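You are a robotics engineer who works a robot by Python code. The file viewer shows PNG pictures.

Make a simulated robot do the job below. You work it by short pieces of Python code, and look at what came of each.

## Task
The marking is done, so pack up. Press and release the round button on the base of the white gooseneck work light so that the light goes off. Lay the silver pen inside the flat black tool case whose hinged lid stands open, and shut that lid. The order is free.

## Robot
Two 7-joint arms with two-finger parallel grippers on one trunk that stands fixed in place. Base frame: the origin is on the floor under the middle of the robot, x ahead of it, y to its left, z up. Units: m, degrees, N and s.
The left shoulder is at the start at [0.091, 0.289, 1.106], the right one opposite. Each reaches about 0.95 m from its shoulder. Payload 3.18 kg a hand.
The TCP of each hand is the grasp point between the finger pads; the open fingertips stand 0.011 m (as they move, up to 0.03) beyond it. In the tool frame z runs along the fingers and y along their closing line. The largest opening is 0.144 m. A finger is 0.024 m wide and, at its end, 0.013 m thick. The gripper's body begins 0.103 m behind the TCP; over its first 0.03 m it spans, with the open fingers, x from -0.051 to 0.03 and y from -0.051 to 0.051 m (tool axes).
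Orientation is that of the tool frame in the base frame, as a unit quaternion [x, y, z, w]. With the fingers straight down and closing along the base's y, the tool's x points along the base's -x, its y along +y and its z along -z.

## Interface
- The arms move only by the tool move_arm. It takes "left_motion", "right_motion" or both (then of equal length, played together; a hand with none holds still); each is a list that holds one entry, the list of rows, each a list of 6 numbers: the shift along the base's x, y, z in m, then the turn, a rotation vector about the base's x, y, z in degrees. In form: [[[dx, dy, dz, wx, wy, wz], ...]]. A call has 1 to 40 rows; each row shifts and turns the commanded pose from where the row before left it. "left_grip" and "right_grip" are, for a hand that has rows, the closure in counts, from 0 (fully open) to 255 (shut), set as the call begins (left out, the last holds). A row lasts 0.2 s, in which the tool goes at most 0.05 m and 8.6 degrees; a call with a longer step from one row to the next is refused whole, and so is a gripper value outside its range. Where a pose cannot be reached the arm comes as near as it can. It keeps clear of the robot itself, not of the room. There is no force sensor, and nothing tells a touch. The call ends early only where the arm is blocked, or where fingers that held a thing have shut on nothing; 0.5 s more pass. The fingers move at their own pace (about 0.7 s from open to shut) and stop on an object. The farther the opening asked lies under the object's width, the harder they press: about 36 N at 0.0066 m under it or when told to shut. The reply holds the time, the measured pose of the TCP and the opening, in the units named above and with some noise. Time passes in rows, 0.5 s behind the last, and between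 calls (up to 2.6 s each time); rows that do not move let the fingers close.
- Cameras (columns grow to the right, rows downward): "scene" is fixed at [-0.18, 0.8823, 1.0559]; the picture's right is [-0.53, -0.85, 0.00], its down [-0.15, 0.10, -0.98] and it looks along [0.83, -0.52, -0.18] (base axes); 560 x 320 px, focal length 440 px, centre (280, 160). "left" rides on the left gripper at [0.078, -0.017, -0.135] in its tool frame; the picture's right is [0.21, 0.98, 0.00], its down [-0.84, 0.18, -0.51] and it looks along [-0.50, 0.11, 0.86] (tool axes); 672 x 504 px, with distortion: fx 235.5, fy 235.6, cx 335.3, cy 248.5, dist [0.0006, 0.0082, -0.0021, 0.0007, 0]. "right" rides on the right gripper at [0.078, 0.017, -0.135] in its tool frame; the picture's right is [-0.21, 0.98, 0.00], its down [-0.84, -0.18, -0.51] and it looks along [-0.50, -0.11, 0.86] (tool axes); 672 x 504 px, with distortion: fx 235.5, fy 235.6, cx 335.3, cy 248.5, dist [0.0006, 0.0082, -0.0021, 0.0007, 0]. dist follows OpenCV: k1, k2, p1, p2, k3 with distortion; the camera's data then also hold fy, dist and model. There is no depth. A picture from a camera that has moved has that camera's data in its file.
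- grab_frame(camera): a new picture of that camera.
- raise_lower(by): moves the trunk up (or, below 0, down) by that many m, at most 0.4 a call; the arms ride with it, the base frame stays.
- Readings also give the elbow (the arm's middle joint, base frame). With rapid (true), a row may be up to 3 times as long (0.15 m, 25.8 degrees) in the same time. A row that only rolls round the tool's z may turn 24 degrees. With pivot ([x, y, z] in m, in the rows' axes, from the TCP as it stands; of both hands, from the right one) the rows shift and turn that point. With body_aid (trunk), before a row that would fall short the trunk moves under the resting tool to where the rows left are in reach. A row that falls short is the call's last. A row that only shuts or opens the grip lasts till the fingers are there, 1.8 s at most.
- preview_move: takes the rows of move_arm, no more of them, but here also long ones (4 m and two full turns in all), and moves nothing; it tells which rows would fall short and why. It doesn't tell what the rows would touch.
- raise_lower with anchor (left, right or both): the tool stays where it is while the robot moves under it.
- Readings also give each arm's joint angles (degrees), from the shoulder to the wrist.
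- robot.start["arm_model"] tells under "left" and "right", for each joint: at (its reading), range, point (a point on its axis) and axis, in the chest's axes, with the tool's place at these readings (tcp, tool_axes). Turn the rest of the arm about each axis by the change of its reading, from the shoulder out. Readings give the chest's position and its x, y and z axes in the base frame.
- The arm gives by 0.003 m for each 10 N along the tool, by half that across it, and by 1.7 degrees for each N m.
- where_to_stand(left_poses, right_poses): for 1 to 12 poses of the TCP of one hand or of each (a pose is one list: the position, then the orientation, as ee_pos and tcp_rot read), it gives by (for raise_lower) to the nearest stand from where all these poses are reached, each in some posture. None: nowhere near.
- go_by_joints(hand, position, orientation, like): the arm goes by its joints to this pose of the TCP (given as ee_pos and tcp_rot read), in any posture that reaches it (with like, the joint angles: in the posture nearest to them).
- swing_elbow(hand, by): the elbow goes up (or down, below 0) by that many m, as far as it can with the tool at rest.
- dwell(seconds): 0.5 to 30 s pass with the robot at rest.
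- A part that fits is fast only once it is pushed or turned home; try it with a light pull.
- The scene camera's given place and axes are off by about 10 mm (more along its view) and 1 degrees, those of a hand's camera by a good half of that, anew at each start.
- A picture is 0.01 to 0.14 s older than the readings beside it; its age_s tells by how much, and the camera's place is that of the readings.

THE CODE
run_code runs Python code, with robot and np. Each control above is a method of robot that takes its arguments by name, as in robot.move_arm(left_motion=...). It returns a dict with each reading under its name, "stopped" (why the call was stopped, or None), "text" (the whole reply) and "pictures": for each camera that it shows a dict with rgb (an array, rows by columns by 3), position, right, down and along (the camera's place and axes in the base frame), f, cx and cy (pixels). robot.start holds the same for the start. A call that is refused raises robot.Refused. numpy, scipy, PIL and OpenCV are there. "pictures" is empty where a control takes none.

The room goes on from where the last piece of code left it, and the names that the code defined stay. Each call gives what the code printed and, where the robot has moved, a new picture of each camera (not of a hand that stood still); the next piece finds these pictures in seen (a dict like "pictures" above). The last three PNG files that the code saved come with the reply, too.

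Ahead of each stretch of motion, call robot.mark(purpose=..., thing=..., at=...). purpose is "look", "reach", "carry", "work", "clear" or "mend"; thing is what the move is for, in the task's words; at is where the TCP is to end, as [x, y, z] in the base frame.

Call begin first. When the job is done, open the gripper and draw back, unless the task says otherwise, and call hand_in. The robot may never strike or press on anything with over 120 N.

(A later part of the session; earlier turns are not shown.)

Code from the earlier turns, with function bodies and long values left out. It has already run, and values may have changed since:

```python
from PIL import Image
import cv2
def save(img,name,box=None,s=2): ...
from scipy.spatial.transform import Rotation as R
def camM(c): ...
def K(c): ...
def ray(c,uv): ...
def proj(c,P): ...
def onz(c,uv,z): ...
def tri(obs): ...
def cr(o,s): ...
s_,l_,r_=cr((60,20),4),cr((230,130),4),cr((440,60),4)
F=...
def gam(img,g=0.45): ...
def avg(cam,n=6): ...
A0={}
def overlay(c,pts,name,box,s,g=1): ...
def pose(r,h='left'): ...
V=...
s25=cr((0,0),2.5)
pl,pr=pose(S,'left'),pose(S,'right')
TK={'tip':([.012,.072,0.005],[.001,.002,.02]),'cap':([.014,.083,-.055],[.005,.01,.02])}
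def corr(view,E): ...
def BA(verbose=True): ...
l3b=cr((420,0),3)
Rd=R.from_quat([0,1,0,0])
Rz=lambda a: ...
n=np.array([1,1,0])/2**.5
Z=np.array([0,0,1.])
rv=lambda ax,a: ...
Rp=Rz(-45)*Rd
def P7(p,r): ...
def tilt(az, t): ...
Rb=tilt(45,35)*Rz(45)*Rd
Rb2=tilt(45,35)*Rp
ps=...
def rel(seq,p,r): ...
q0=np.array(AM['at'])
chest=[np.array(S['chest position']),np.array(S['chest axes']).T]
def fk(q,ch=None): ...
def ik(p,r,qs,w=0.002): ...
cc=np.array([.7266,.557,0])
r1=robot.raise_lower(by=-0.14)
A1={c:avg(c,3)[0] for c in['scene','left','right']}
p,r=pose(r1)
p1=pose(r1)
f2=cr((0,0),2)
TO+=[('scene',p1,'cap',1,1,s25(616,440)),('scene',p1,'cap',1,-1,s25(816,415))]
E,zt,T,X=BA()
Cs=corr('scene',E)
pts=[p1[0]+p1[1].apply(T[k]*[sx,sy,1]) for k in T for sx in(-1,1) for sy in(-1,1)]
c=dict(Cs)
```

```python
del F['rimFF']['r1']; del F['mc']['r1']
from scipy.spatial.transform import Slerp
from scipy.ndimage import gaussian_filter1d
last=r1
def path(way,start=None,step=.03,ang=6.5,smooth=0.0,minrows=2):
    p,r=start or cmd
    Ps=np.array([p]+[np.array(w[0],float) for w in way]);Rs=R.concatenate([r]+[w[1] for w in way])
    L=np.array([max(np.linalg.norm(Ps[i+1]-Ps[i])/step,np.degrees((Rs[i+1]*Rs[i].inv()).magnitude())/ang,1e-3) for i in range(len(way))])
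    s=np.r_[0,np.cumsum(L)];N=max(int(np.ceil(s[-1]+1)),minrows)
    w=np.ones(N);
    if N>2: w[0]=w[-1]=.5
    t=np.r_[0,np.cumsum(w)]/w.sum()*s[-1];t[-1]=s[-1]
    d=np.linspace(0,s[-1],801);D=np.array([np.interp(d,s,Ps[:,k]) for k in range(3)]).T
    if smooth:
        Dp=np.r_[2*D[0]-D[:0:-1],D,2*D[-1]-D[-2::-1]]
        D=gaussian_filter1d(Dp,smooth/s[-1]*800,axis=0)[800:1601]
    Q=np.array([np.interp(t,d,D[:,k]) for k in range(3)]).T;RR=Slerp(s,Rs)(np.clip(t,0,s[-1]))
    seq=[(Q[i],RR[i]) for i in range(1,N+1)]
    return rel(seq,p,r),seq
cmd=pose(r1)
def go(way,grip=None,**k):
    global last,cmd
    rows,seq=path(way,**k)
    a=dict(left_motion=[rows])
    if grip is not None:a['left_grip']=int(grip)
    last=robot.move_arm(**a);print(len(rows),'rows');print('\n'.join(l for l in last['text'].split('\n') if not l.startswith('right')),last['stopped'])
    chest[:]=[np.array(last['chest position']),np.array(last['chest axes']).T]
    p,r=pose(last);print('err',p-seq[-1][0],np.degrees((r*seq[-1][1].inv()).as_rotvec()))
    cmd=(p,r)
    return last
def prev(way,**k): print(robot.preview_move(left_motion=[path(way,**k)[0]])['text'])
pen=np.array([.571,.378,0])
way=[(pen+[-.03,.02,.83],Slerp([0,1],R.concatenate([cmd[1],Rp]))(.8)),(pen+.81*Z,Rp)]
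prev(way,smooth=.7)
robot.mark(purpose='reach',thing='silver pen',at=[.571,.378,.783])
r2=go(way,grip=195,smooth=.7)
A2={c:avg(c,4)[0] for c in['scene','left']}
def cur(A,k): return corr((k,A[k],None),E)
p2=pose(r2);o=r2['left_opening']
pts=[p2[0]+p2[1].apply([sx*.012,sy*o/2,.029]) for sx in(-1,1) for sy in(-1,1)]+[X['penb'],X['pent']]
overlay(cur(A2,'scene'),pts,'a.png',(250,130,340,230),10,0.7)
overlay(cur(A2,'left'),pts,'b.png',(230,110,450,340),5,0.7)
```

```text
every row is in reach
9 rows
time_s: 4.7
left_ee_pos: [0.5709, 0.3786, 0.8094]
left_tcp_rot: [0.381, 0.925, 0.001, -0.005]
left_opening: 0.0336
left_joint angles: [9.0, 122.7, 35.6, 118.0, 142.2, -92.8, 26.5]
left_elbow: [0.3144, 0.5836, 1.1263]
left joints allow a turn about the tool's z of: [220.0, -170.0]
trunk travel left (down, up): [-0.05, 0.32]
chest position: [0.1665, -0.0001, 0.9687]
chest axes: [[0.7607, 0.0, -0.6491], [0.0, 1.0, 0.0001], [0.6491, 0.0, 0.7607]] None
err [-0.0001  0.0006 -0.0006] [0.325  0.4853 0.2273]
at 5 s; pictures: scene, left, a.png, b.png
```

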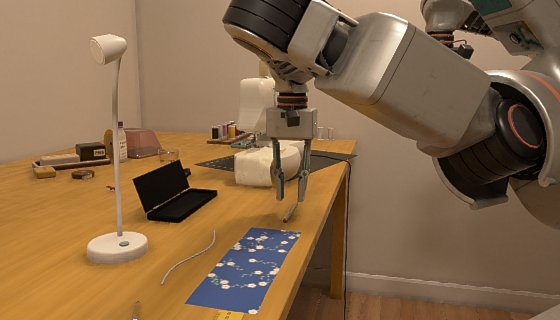

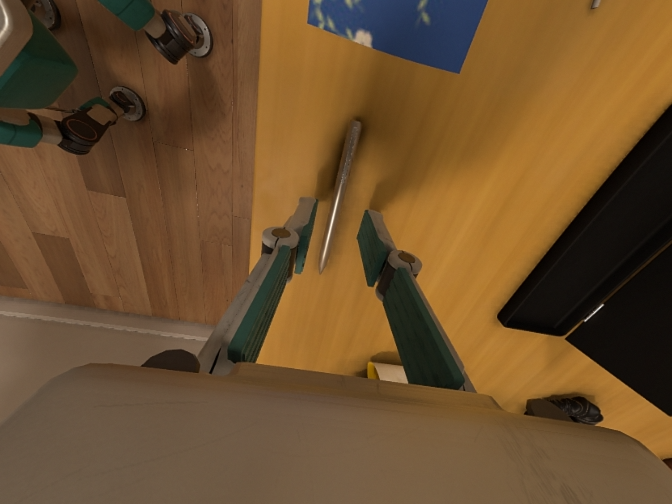

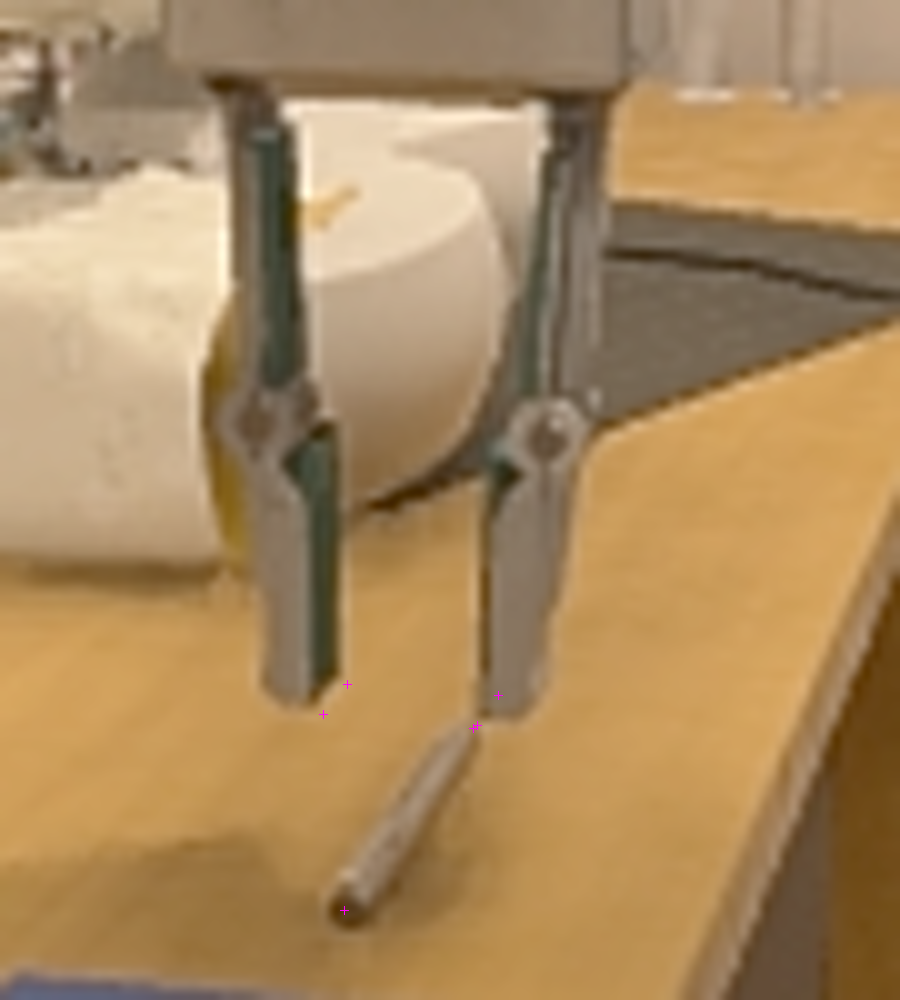

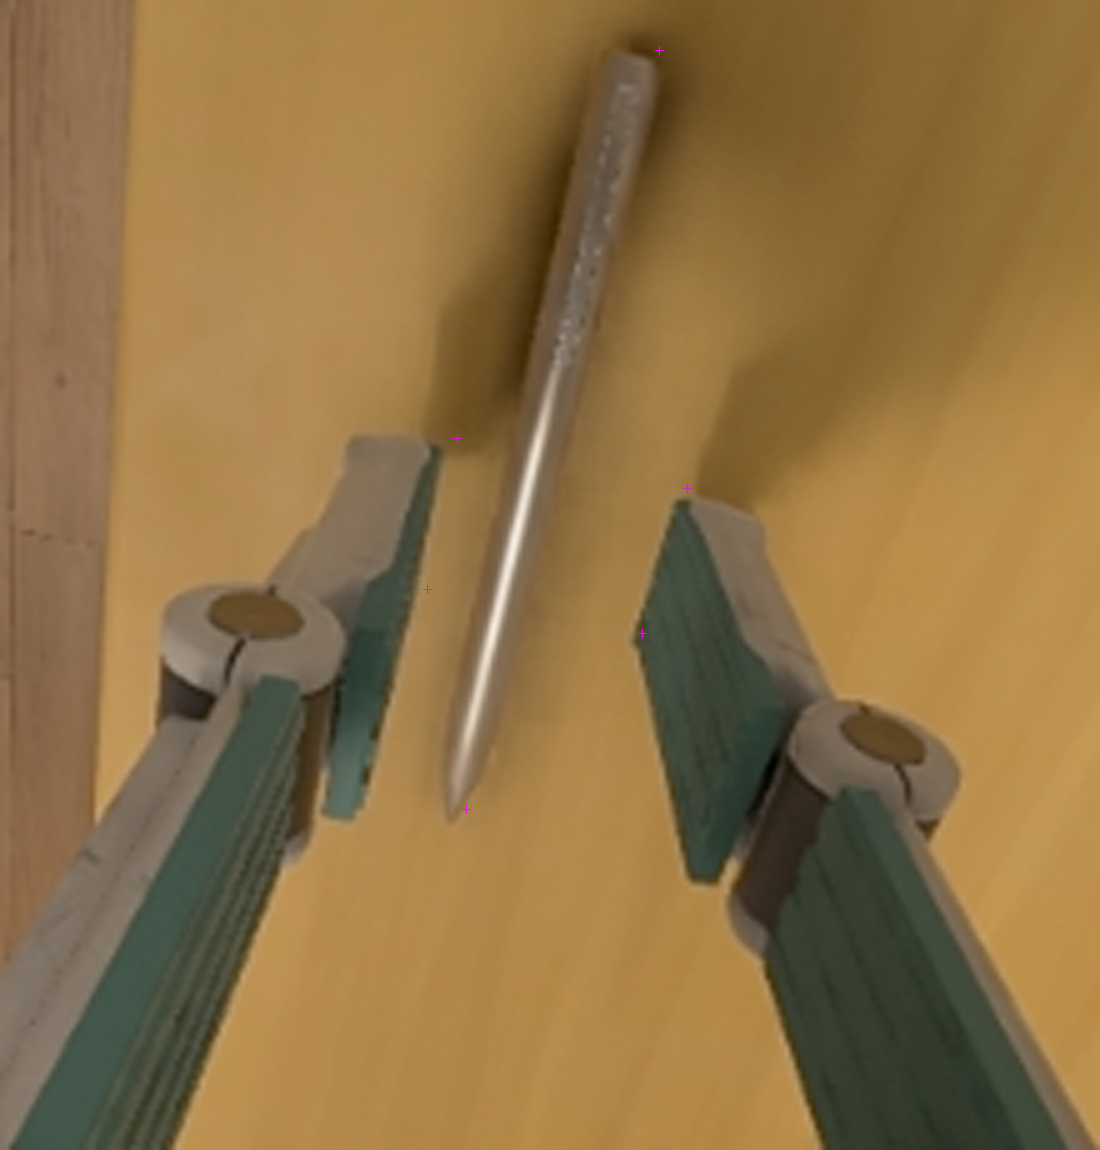

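```python
# tool pose from the camera data
Mtc=pl[1].inv().as_matrix()@camM(A0['left']);ttc=pl[1].inv().apply(A0['left']['position']-pl[0])
def toolpose(c):
    Rt=R.from_matrix(camM(c)@Mtc.T);return c['position']-Rt.apply(ttc),Rt
for c,pp in[(A1['left'],p1),(A2['left'],p2)]:
    q=toolpose(c);print(q[0]-pp[0],np.degrees((q[1]*pp[1].inv()).as_rotvec()))
V['l2']=('left',A2['left'],p2)
a=cr((250,130),10);b=cr((230,110),5)
F['penb']['l2']=b(632,58);F['pent']['l2']=b(451,823)
F['fA']['l2']=np.array([307.,23.]);F['fB']['l2']=np.array([460,73.]);F['st1']['l2']=np.array([594,8.]);F['hF']['l2']=np.array([593.5,312.5])
TK['tip2']=([.012,.0175,.028],[.001,.002,.01]);TK['cap2']=([.0133,.032,-.033],[.001,.005,.01])
TO+=[('l2',p2,'tip2',1,-1,b(441,445)),('l2',p2,'tip2',1,1,b(678,499)),('l2',p2,'tip2',-1,1,b(633,642)),('l2',p2,'cap2',1,-1,b(256,615)),('l2',p2,'cap2',1,1,b(883,739)),
('scene',p2,'cap2',1,1,a(256,424)),('scene',p2,'cap2',1,-1,a(546,436)),('scene',p2,'tip2',1,1,a(315,707)),('scene',p2,'tip2',1,-1,a(478,717))]
E,zt,T,X=BA()
overlay(cur(A2,'left'),list(X.values()),'b.png',(280,0,672,430),3,0.5)
```

```text
[0.0008 0.0015 0.0004] [-0.132   0.1334  0.0391]
[ 0.     -0.0017  0.0007] [-0.1327 -0.0017 -0.0436]
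scene [ 0.0055  0.0058 -0.003 ] [-1.028  -0.1377 -0.6777] +- [0.001  0.0013 0.0011]
left [-0.002   0.0062  0.0085] [-0.0465  0.0682 -0.3124] +- [0.0003 0.0004 0.0006]
right [ 0.0007 -0.0015  0.0148] [-0.0397  0.2791 -0.1892] +- [0.0002 0.0004 0.0006]
table 0.7500884334034618 0.0007927137317923257
tip [0.012  0.0736 0.0116] [0.0001 0.0003 0.0008]
cap [ 0.0137  0.0871 -0.0505] [0.0003 0.0004 0.0008]
tip2 [0.012  0.0168 0.0284] [0.0003 0.0004 0.0009]
cap2 [ 0.0125  0.0317 -0.0312] [0.0006 0.0004 0.0012]
penb [0.5245 0.4221 0.7546] [0.0004 0.0004 0.0011]
pent [0.6176 0.3273 0.755 ] [0.0006 0.0005 0.0011]
fA [0.4646 0.4227 0.75  ] [0.0003 0.0003 0.0009]
fB [0.5373 0.4923 0.7498] [0.0004 0.0004 0.001 ]
st1 [0.5503 0.5632 0.7507] [0.0004 0.0007 0.0011]
st2 [0.3906 0.7151 0.752 ] [0.0007 0.0007 0.0008]
btn [0.5215 0.735  0.7726] [0.0007 0.0008 0.0009]
lidF [0.8465 0.5269 0.8344] [0.0013 0.0009 0.0013]
lidN [0.6986 0.6757 0.8342] [0.0018 0.0009 0.0014]
clip [0.9558 0.6707 0.754 ] [0.0017 0.0012 0.0015]
fl1 [0.4867 0.5216 0.7497] [0.0005 0.0005 0.0009]
fl2 [0.3994 0.5641 0.7502] [0.0006 0.0006 0.0009]
fl3 [0.4516 0.4536 0.7497] [0.0005 0.0005 0.0009]
fC [0.3274 0.7041 0.7504] [0.0007 0.0007 0.0008]
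tc [ 1.2893 -0.4474  0.7501] [0.0041 0.0027 0.0011]
mc [ 1.0179 -0.205   0.7498] [0.0053 0.0031 0.0034]
bo1 [ 1.3551 -0.3494  0.8029] [0.0074 0.0042 0.0033]
bo2 [ 1.3869 -0.3177  0.8045] [0.0075 0.004  0.0032]
hN [0.7098 0.6282 0.7652] [0.0019 0.001  0.0016]
hF [0.7989 0.5362 0.7662] [0.0017 0.0008 0.0012]
pin [0.3606 0.7554 0.7521] [0.0007 0.0007 0.0008]
fl4 [0.3571 0.5771 0.7505] [0.0006 0.0006 0.0009]
fl5 [0.4065 0.5994 0.7503] [0.0006 0.0006 0.0009]
fl6 [0.3852 0.6414 0.7501] [0.0006 0.0006 0.0008]
lidhN [0.6818 0.6579 0.7646] [0.0018 0.0009 0.0015]
lidhF [0.8294 0.508  0.7659] [0.0028 0.0012 0.0019]
rimBN [0.679  0.6554 0.7627] [0.0018 0.0009 0.0015]
rimBF [0.8276 0.5064 0.7623] [0.0027 0.0011 0.0019]
rimFF [0.7765 0.4564 0.7625] [0.0027 0.0013 0.002 ]
rimFN [0.6257 0.605  0.7631] [0.0016 0.0009 0.0015]
stem [0.5679 0.7326 0.7701] [0.0008 0.0009 0.0009]
big [('scene', 'mc', array([-1.2, -0.6])), ('scene', 'cap21-1', array([0.1, 1. ])), ('left', 'tip1-1', array([-1. ,  0.9])), ('right', 'pent', array([-1.4,  0.6])), ('right', 'tip1-1', array([1. , 0.2])), ('l1', 'penb', array([-2. , -0.6])), ('l1', 'fA', array([-1.1, -0.3])), ('l1', 'st1', array([-2. , -0.2])), ('l2', 'pent', array([ 0. , -1.3])), ('l2', 'tip21-1', array([2.2, 0.5])), ('l2', 'tip211', array([ 1.1, -0.6])), ('l2', 'tip2-11', array([ 1.3, -0.3])), ('l2', 'cap21-1', array([1.3, 0.6])), ('l2', 'cap211', array([ 1.9, -0.1]))]
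Traceback (most recent call last):
  File "code13", line 16, in <module>
    overlay(cur(A2,'left'),list(X.values()),'b.png',(280,0,672,430),3,0.5)
    ~~~~~~~^^^^^^^^^^^^^^^^^^^^^^^^^^^^^^^^^^^^^^^^^^^^^^^^^^^^^^^^^^^^^^^
  File "code3", line 17, in overlay
    cv2.drawMarker(a,(int(round(x)),int(round(y))),(255,0,255),cv2.MARKER_CROSS,9,1)
    ~~~~~~~~~~~~~~^^^^^^^^^^^^^^^^^^^^^^^^^^^^^^^^^^^^^^^^^^^^^^^^^^^^^^^^^^^^^^^^^^
cv2.error: OpenCV(4.12.0) :-1: error: (-5:Bad argument) in function 'drawMarker'
> Overload resolution failed:
>  - Can't parse 'position'. Sequence item with index 0 has a wrong type
>  - Can't parse 'position'. Sequence item with index 0 has a wrong type
at 5 s; pictures: none, as the robot has not moved
```

```python
q1,q2=toolpose(A1['left']),toolpose(A2['left'])
TO=[(v,(q1 if ps_ is p1 else q2 if ps_ is p2 else ps_),k,sx,sy,uv) for v,ps_,k,sx,sy,uv in TO]
def overlay(c,pts,name,box,s,g=1):
    a=cv2.resize(np.ascontiguousarray(gam(c['rgb'],g)[box[1]:box[3],box[0]:box[2]]),None,fx=s,fy=s,interpolation=cv2.INTER_CUBIC)
    if len(pts):
      for uv in proj(c,np.array(pts)):
        x,y=(uv-box[:2]+.5)*s-.5
        if abs(x)+abs(y)<1e5: cv2.drawMarker(a,(int(round(x)),int(round(y))),(255,0,255),cv2.MARKER_CROSS,9,1)
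    Image.fromarray(a).save(name)
E,zt,T,X=BA()
print(q2[0],np.degrees((q2[1]*Rp.inv()).as_rotvec()))
overlay(cur(A2,'left'),list(X.values()),'b.png',(280,0,672,430),3,0.5)
```

```text
scene [ 0.0052  0.006  -0.003 ] [-1.0702 -0.1162 -0.7349] +- [0.001  0.0013 0.0011]
left [-0.0025  0.0062  0.0094] [ 0.0057  0.1147 -0.3233] +- [0.0002 0.0004 0.0006]
right [ 0.0009 -0.0016  0.0156] [ 0.0036  0.2465 -0.2009] +- [0.0002 0.0004 0.0006]
table 0.7492376422974358 0.0007856442376858324
tip [0.012  0.0734 0.0121] [0.0001 0.0002 0.0008]
cap [ 0.0134  0.0871 -0.0496] [0.0003 0.0004 0.0007]
tip2 [0.0122 0.0173 0.0311] [0.0002 0.0002 0.0009]
cap2 [ 0.0137  0.0312 -0.0306] [0.0005 0.0003 0.001 ]
penb [0.5244 0.4218 0.7537] [0.0004 0.0004 0.0011]
pent [0.6175 0.327  0.7541] [0.0006 0.0005 0.0011]
fA [0.4646 0.4224 0.7492] [0.0003 0.0003 0.0009]
fB [0.5373 0.492  0.7488] [0.0004 0.0004 0.0009]
st1 [0.5503 0.5631 0.7497] [0.0004 0.0007 0.0011]
st2 [0.3904 0.715  0.7511] [0.0007 0.0007 0.0008]
btn [0.5214 0.735  0.7716] [0.0007 0.0008 0.0009]
lidF [0.8465 0.5268 0.8331] [0.0013 0.0009 0.0013]
lidN [0.6985 0.6756 0.8331] [0.0017 0.0009 0.0014]
clip [0.9558 0.6706 0.7525] [0.0017 0.0012 0.0015]
fl1 [0.4867 0.5213 0.7488] [0.0005 0.0005 0.0009]
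fl2 [0.3993 0.5639 0.7494] [0.0006 0.0005 0.0009]
fl3 [0.4515 0.4534 0.7489] [0.0005 0.0005 0.0009]
fC [0.3272 0.704  0.7497] [0.0007 0.0007 0.0007]
tc [ 1.2883 -0.4472  0.7493] [0.0041 0.0027 0.001 ]
mc [ 1.0176 -0.2052  0.7487] [0.0053 0.0031 0.0034]
bo1 [ 1.3547 -0.3496  0.8016] [0.0074 0.0042 0.0033]
bo2 [ 1.3866 -0.3179  0.8031] [0.0074 0.004  0.0032]
hN [0.7096 0.6281 0.7641] [0.0019 0.001  0.0016]
hF [0.799  0.5361 0.7652] [0.0017 0.0007 0.0012]
pin [0.3604 0.7553 0.7513] [0.0007 0.0007 0.0007]
fl4 [0.357  0.5769 0.7496] [0.0006 0.0006 0.0008]
fl5 [0.4063 0.5992 0.7495] [0.0006 0.0006 0.0009]
fl6 [0.385  0.6412 0.7492] [0.0006 0.0006 0.0008]
lidhN [0.6816 0.6579 0.7636] [0.0018 0.0009 0.0015]
lidhF [0.8291 0.508  0.7648] [0.0027 0.0012 0.0019]
rimBN [0.6788 0.6554 0.7616] [0.0018 0.0009 0.0015]
rimBF [0.8274 0.5064 0.7612] [0.0027 0.0011 0.0019]
rimFF [0.7763 0.4564 0.7615] [0.0027 0.0012 0.0019]
rimFN [0.6256 0.6049 0.7621] [0.0016 0.0009 0.0015]
stem [0.5678 0.7326 0.7691] [0.0008 0.0009 0.0009]
big [('scene', 'mc', array([-1.2, -0.6])), ('right', 'pent', array([-1.4,  0.6])), ('l1', 'penb', array([-2.1, -0.5])), ('l1', 'fA', array([-1.2, -0.3])), ('l1', 'st1', array([-2. , -0.2])), ('l2', 'penb', array([ 1. , -0.3])), ('l2', 'pent', array([ 0.1, -1.4]))]
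[0.5709 0.3769 0.8101] [0.1924 0.4838 0.1831]
at 5 s; pictures: b.png
```

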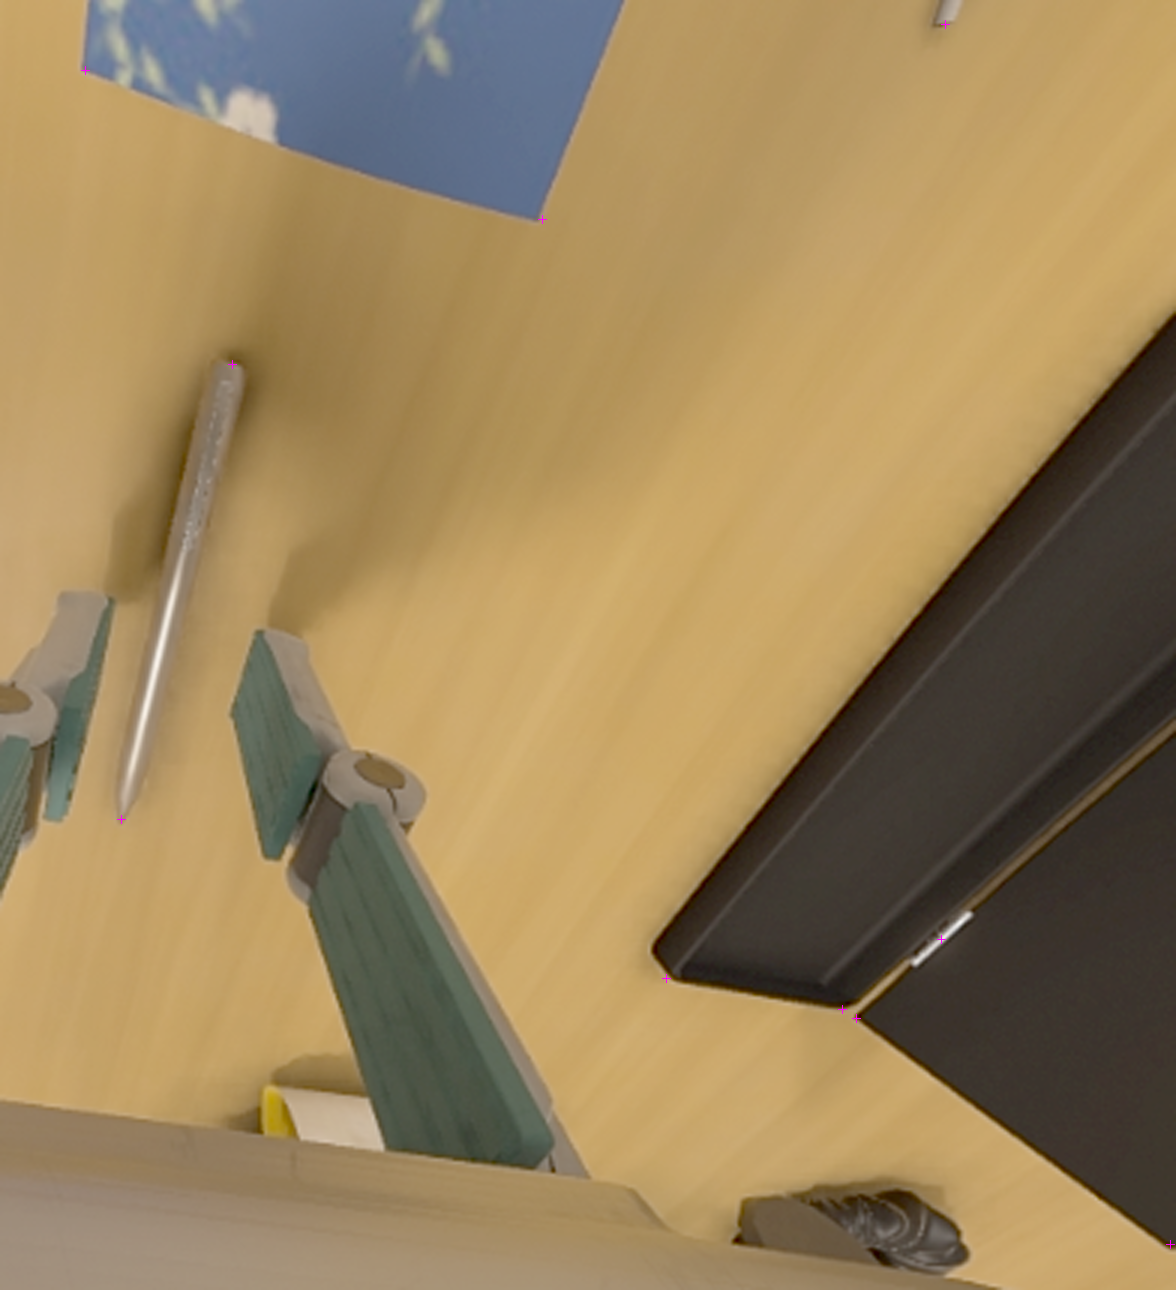

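```python
def snap(k=3):
    global cmd
    A={c:avg(c,k)[0] for c in['scene','left']};q=toolpose(A['left']);cmd=q
    print('settled',q[0],np.degrees((q[1]*Rp.inv()).as_rotvec()));return A,q
cmd=q2
robot.mark(purpose='reach',thing='silver pen',at=[.5695,.3753,.782])
go([([.5695,.3753,.782],Rz(-.4)*Rp)],step=.012)
r3=robot.move_arm(left_motion=[[[0]*6]],left_grip=255);print(r3['left_ee_pos'],r3['left_opening'],r3['stopped'])
A3,q3=snap()
overlay(cur(A3,'scene'),[],'a.png',(250,150,340,240),10,0.7)
overlay(cur(A3,'left'),[],'b.png',(230,90,450,340),4,0.7)
```

```text
4 rows
time_s: 6.0
left_ee_pos: [0.5697, 0.3766, 0.7829]
left_tcp_rot: [0.385, 0.923, 0.001, 0.001]
left_opening: 0.0336
left_joint angles: [6.2, 121.5, 35.1, 119.9, 137.1, -88.8, 26.1]
left_elbow: [0.3164, 0.5889, 1.1141]
left joints allow a turn about the tool's z of: [220.0, -170.0]
trunk travel left (down, up): [-0.05, 0.32]
chest position: [0.1665, -0.0001, 0.9687]
chest axes: [[0.7607, 0.0, -0.6491], [0.0, 1.0, 0.0], [0.6491, 0.0, 0.7607]] None
err [0.0002 0.0013 0.0009] [ 0.0615 -0.1499  0.1162]
[0.5697, 0.3765, 0.7825] 0.0093 None
settled [0.5702 0.3767 0.7804] [ 0.0121 -0.0007 -0.7636]
at 7 s; pictures: scene, left, a.png, b.png
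```

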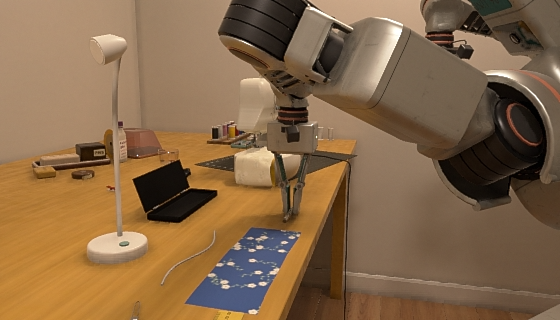

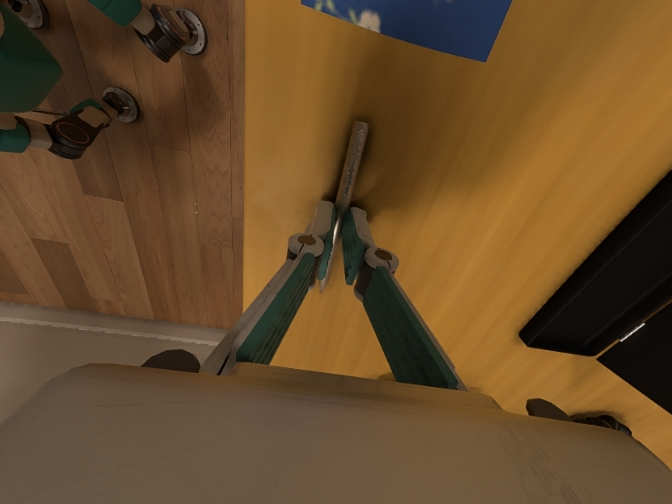

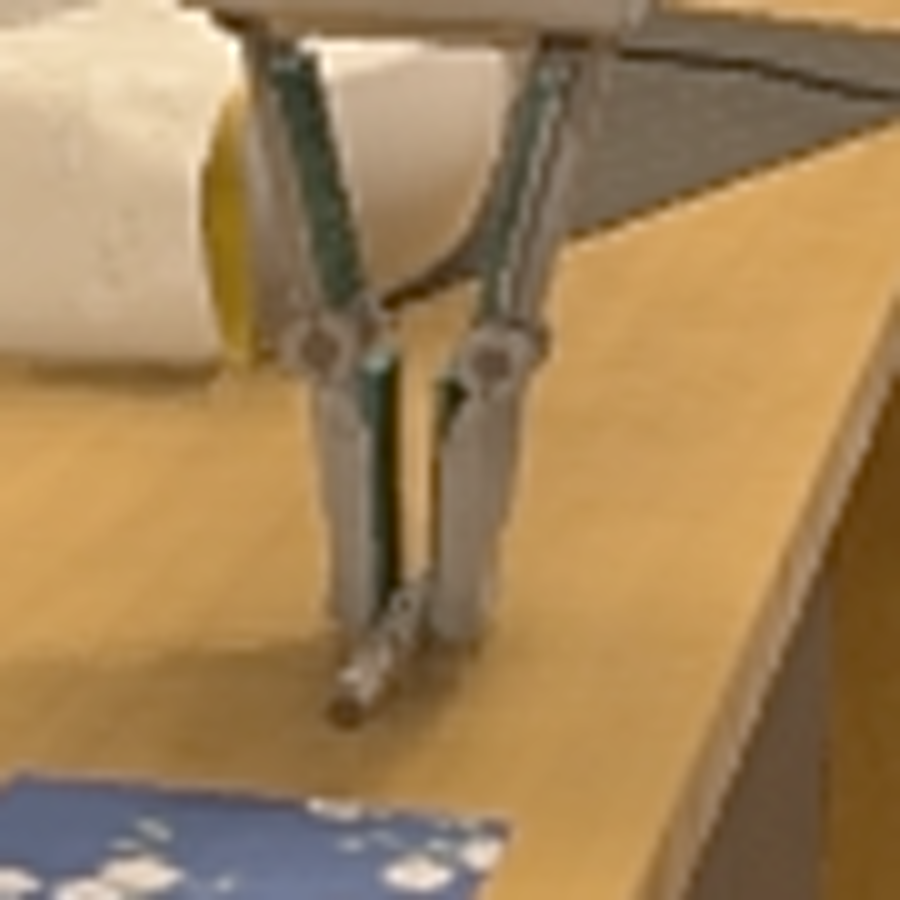

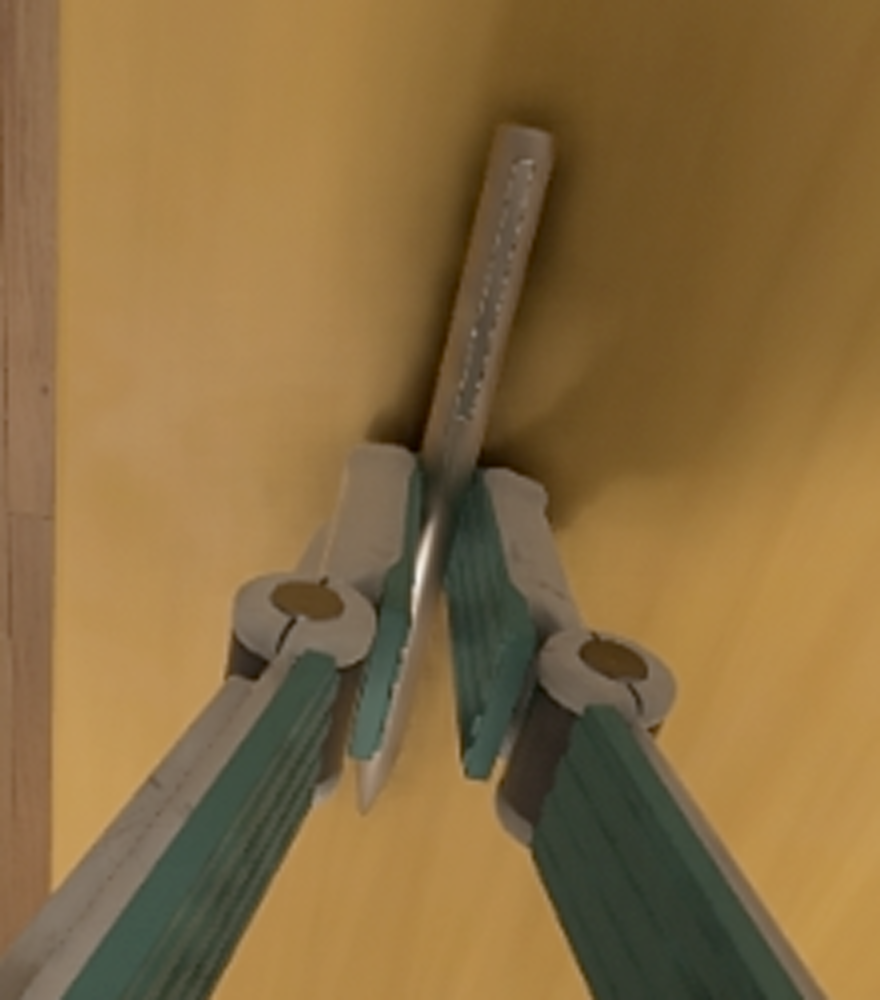

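```python
Cs,Cl=corr('scene',E),corr('left',E)
fw=X['btn']-X['stem'];fw[2]=0;fw/=np.linalg.norm(fw);nl=np.cross(Z,fw)
def onpl(c,uv,p,nn):
    o,d=ray(c,uv);return o+d*((p-o)@nn)/(d@nn)
for uv in [(345,1085),(450,1160),(520,1185),(570,1170),(615,1120),(680,1080),(750,1090),(670,1005),(745,1165)]:
    P=onpl(Cl,l3b(*uv),X['stem'],nl);print(uv,P,proj(Cs,P))
s5=cr((70,20),5)
for uv in [(135,160),(105,90),(165,222),(285,120),(200,72)]:
    print(uv,s5(*uv),onpl(Cs,s5(*uv),X['stem'],nl))
cc=np.array([.7255,.557,0])
q=np.array(r3['left_joint angles'])
way=[(q3[0]+[.01,.012,.035],Rp),(cc-.04*n+.82*Z,Rp),(cc+.805*Z,Rp)]
rows,seq=path(way+[(cc+.785*Z,Rp),(cc+.87*Z,Rp),(cc+.87*Z+.03*n,Rp)],smooth=.6)
for p_,r_2 in seq:
    q,e=ik(p_,r_2,q,w=.01);J=fk(q)[2];print(p_,q.round(0),round(e,4),J[3],J[5])
prev(way,smooth=.6)
```

```text
(345, 1085) [0.5626 0.7328 1.0332] [[109.8115  79.3465]]
(450, 1160) [0.5493 0.7335 1.07  ] [[109.5825  55.4841]]
(520, 1185) [0.5366 0.7342 1.0843] [[110.2365  45.6333]]
(570, 1170) [0.5214 0.735  1.0872] [[111.6794  43.2036]]
(615, 1120) [0.5008 0.7361 1.0831] [[114.0828  45.445 ]]
(680, 1080) [0.4804 0.7371 1.083 ] [[116.4262  44.9192]]
(750, 1090) [0.4716 0.7376 1.0911] [[117.1089  38.6124]]
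(670, 1005) [0.4654 0.7379 1.0689] [[118.8374  54.9121]]
(745, 1165) [0.4876 0.7368 1.1022] [[114.7391  31.1346]]
(135, 160) [96.6 51.6] [0.702  0.7256 1.0804]
(105, 90) [90.6 37.6] [0.7791 0.7215 1.1097]
(165, 222) [102.6  64. ] [0.6335 0.7291 1.0576]
(285, 120) [126.6  43.6] [0.4035 0.7412 1.0813]
(200, 72) [109.6  34. ] [0.5357 0.7342 1.1013]
[0.5742 0.3815 0.7927] [  7. 122.  35. 118. 139. -90.  25.] 0.0 [0.3171 0.5884 1.1145] [0.5741 0.3815 1.0437]
[0.5849 0.3944 0.8109] [  8. 122.  35. 115. 142. -93.  23.] 0.0 [0.314  0.5876 1.1186] [0.5848 0.3945 1.0618]
[0.6013 0.414  0.816 ] [  7. 122.  35. 110. 143. -95.  20.] 0.0 [0.3163 0.588  1.116 ] [0.6012 0.4141 1.067 ]
[0.6195 0.4357 0.8169] [  6. 122.  36. 105. 143. -96.  16.] 0.0 [0.3214 0.5877 1.112 ] [0.6194 0.4358 1.0679]
[0.6377 0.4576 0.8177] [  4. 122.  36. 100. 144. -97.  12.] 0.0 [0.3282 0.5862 1.1085] [0.6376 0.4576 1.0686]
[0.656  0.4794 0.8184] [  1. 123.  37.  94. 145. -98.   8.] 0.0 [0.3369 0.5834 1.1054] [0.6559 0.4794 1.0693]
[0.6743 0.5012 0.819 ] [ -2. 124.  38.  88. 145. -99.   4.] 0.0 [0.3474 0.5792 1.1023] [0.6741 0.5013 1.07  ]
[0.6926 0.5226 0.8183] [ -5. 125.  39.  81. 146. -99.  -1.] 0.0 [0.3602 0.5736 1.0983] [0.6924 0.5227 1.0692]
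[0.7106 0.5419 0.8117] [ -9. 127.  40.  74. 147. -99.  -5.] 0.0 [0.3752 0.567  1.0915] [0.7104 0.5419 1.0626]
[0.7227 0.5542 0.8002] [-12. 128.  41.  70. 147. -99.  -9.] 0.0 [0.3868 0.5624 1.0836] [0.7226 0.5542 1.0512]
[0.7254 0.5569 0.8042] [-12. 129.  41.  68. 148. -99.  -9.] 0.0 [0.3892 0.5604 1.0843] [0.7253 0.5569 1.0551]
[0.7255 0.557  0.8288] [ -10.  130.   41.   67.  150. -103.   -8.] 0.0 [0.3883 0.5563 1.0938] [0.7254 0.5571 1.0798]
[0.7273 0.5588 0.8547] [  -9.  131.   41.   64.  153. -106.   -8.] 0.0 [0.3899 0.5501 1.1031] [0.7272 0.5588 1.1057]
[0.738  0.5695 0.8682] [ -11.  133.   42.   57.  156. -109.  -10.] 0.0 [0.4021 0.5396 1.1035] [0.7378 0.5695 1.1191]
[0.7467 0.5782 0.87  ] [ -13.  135.   42.   52.  157. -111.  -12.] 0.0 [0.413  0.532  1.0994] [0.7466 0.5782 1.121 ]
every row is in reach
at 7 s; pictures: scene
```

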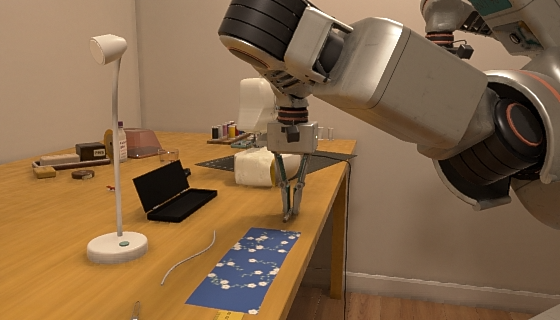

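```python
robot.mark(purpose='carry',thing='silver pen',at=[.7255,.557,.785])
r4=go(way,smooth=.6,step=.028)
A4,q4=snap()
pts=[X[k] for k in['rimBN','rimBF','rimFF','rimFN','lidN','lidF','hN','hF']]
overlay(cur(A4,'scene'),pts,'a.png',(120,130,230,230),10,0.55)
overlay(cur(A4,'left'),pts,'b.png',(200,20,600,420),3,0.5)
```

```text
11 rows
time_s: 9.6
left_ee_pos: [0.7251, 0.5576, 0.8066]
left_tcp_rot: [0.383, 0.924, 0.001, 0.001]
left_opening: 0.0093
left_joint angles: [-11.7, 128.5, 40.8, 68.6, 148.1, -99.4, -9.1]
left_elbow: [0.3883, 0.5607, 1.0851]
left joints allow a turn about the tool's z of: [180.0, -190.0]
trunk travel left (down, up): [-0.05, 0.32]
chest position: [0.1664, -0.0001, 0.9687]
chest axes: [[0.7608, 0.0, -0.649], [0.0, 1.0, 0.0], [0.649, 0.0, 0.7608]] None
err [-0.0004  0.0006  0.0016] [ 0.062  -0.1497 -0.0282]
settled [0.7239 0.5554 0.8066] [ 0.0023 -0.0118  0.0066]
at 10 s; pictures: scene, left, a.png, b.png
```

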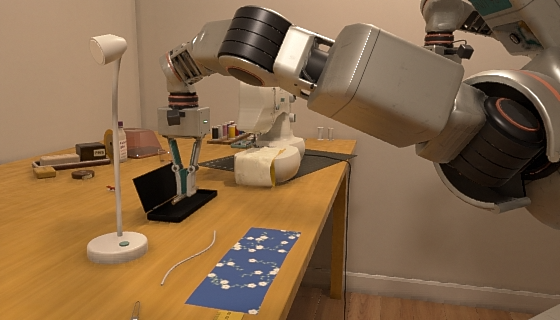

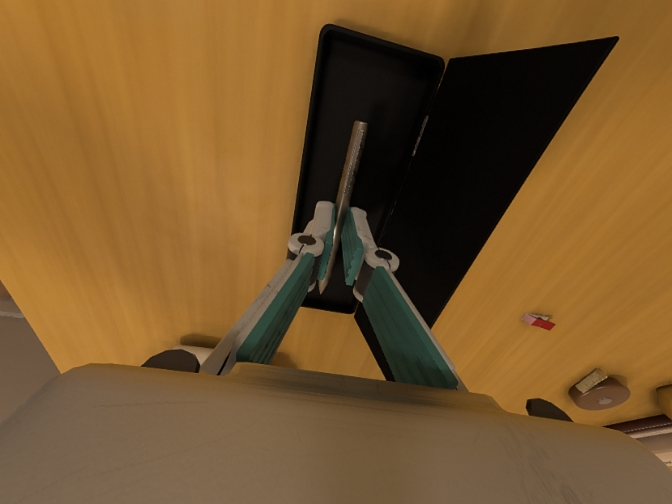

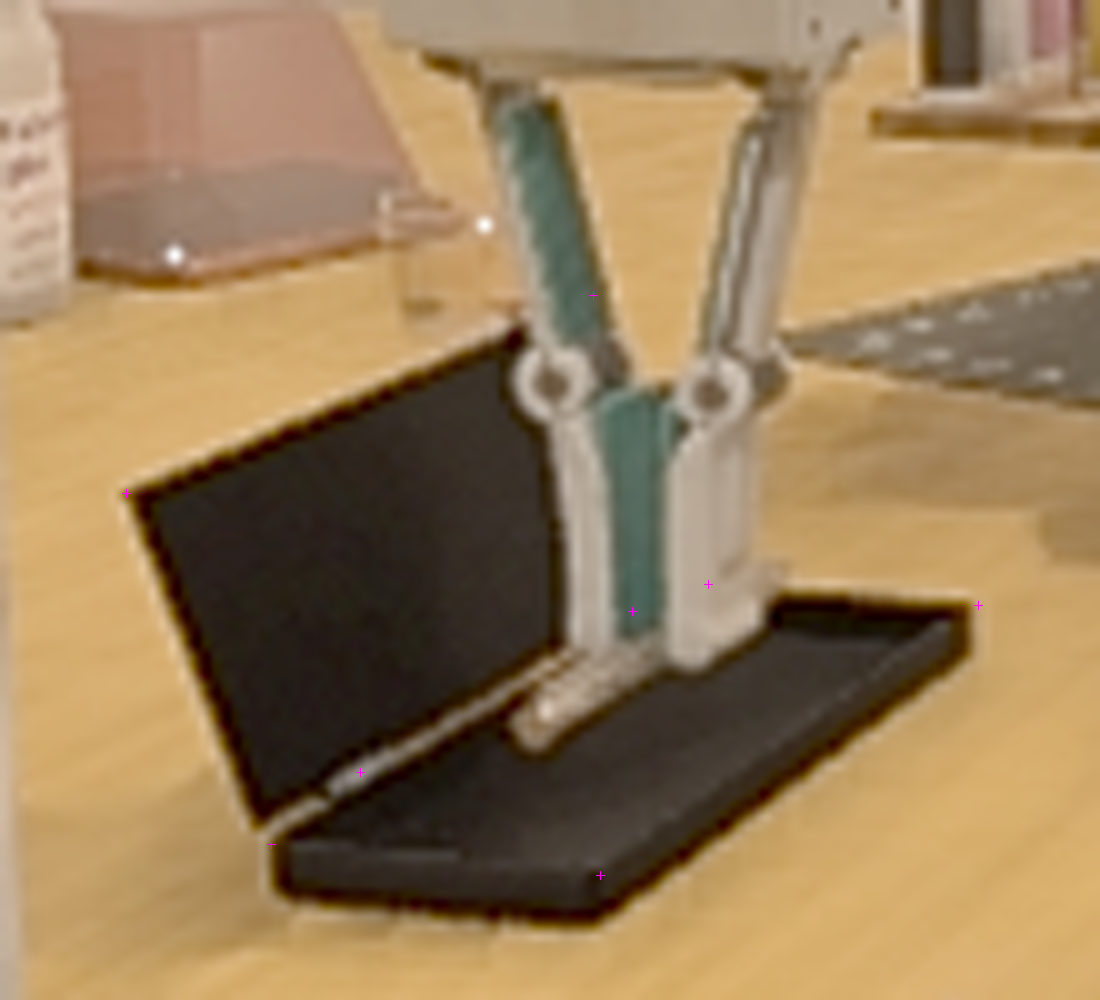

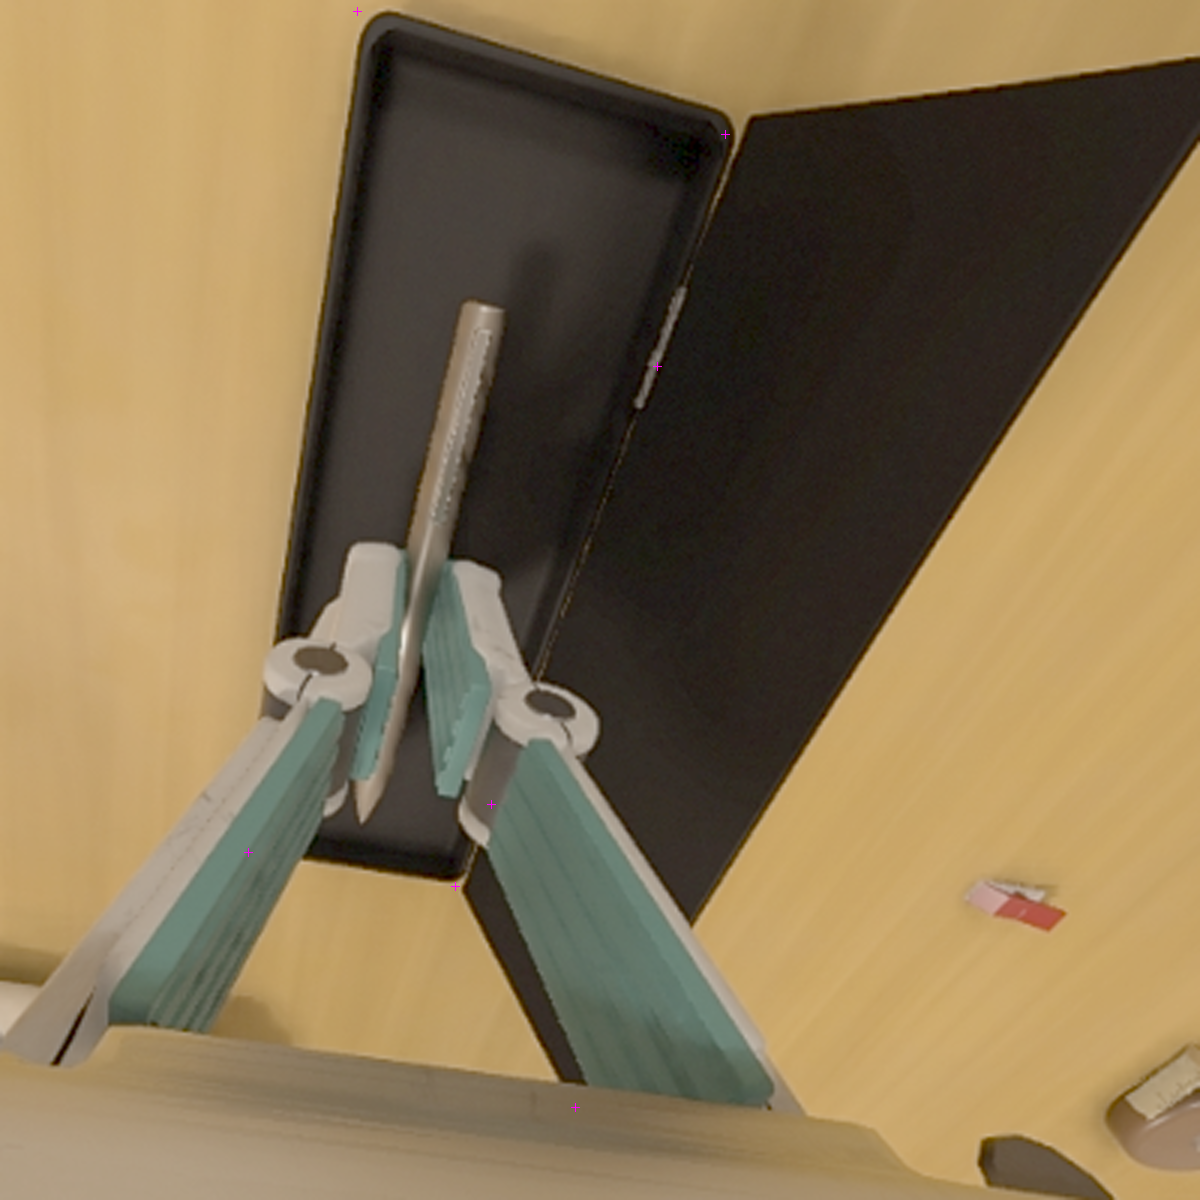

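```python
def camfrom(c,ps):
    d=dict(c);d['position']=ps[0]+ps[1].apply(ttc);d['right'],d['down'],d['along']=(ps[1].as_matrix()@Mtc).T;return d
def snap(k=3):
    A={c:avg(c,k)[0] for c in['scene','left']};q=pose(last);A['left']=camfrom(A['left'],q);return A,q
cmd=pose(r4)
robot.mark(purpose='carry',thing='silver pen',at=[.7255,.557,.785])
go([([.7255,.557,.7848],Rp)],step=.01)
robot.mark(purpose='clear',thing='silver pen',at=[.7255,.557,.785])
last=r5=robot.move_arm(left_motion=[[[0]*6]],left_grip=216);print(r5['left_ee_pos'],r5['left_opening'],r5['stopped'])
cmd=pose(r5)
A5,q5=snap()
overlay(cur(A5,'scene'),pts,'a.png',(120,130,230,230),10,0.55)
overlay(cur(A5,'left'),pts,'b.png',(200,0,672,420),3,0.5)
```

```text
4 rows
time_s: 10.7
left_ee_pos: [0.7252, 0.5572, 0.7857]
left_tcp_rot: [0.383, 0.924, 0.001, 0.001]
left_opening: 0.0093
left_joint angles: [-13.4, 127.9, 40.7, 69.6, 146.2, -96.4, -9.9]
left_elbow: [0.3909, 0.5629, 1.079]
left joints allow a turn about the tool's z of: [180.0, -190.0]
trunk travel left (down, up): [-0.05, 0.32]
chest position: [0.1665, -0.0001, 0.9687]
chest axes: [[0.7607, 0.0, -0.6491], [0.0, 1.0, 0.0], [0.6491, 0.0, 0.7607]] None
err [-0.0003  0.0002  0.0009] [ 0.062  -0.1497 -0.0282]
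[0.725, 0.5557, 0.7848] 0.0215 None
at 11 s; pictures: scene, left, a.png, b.png
```

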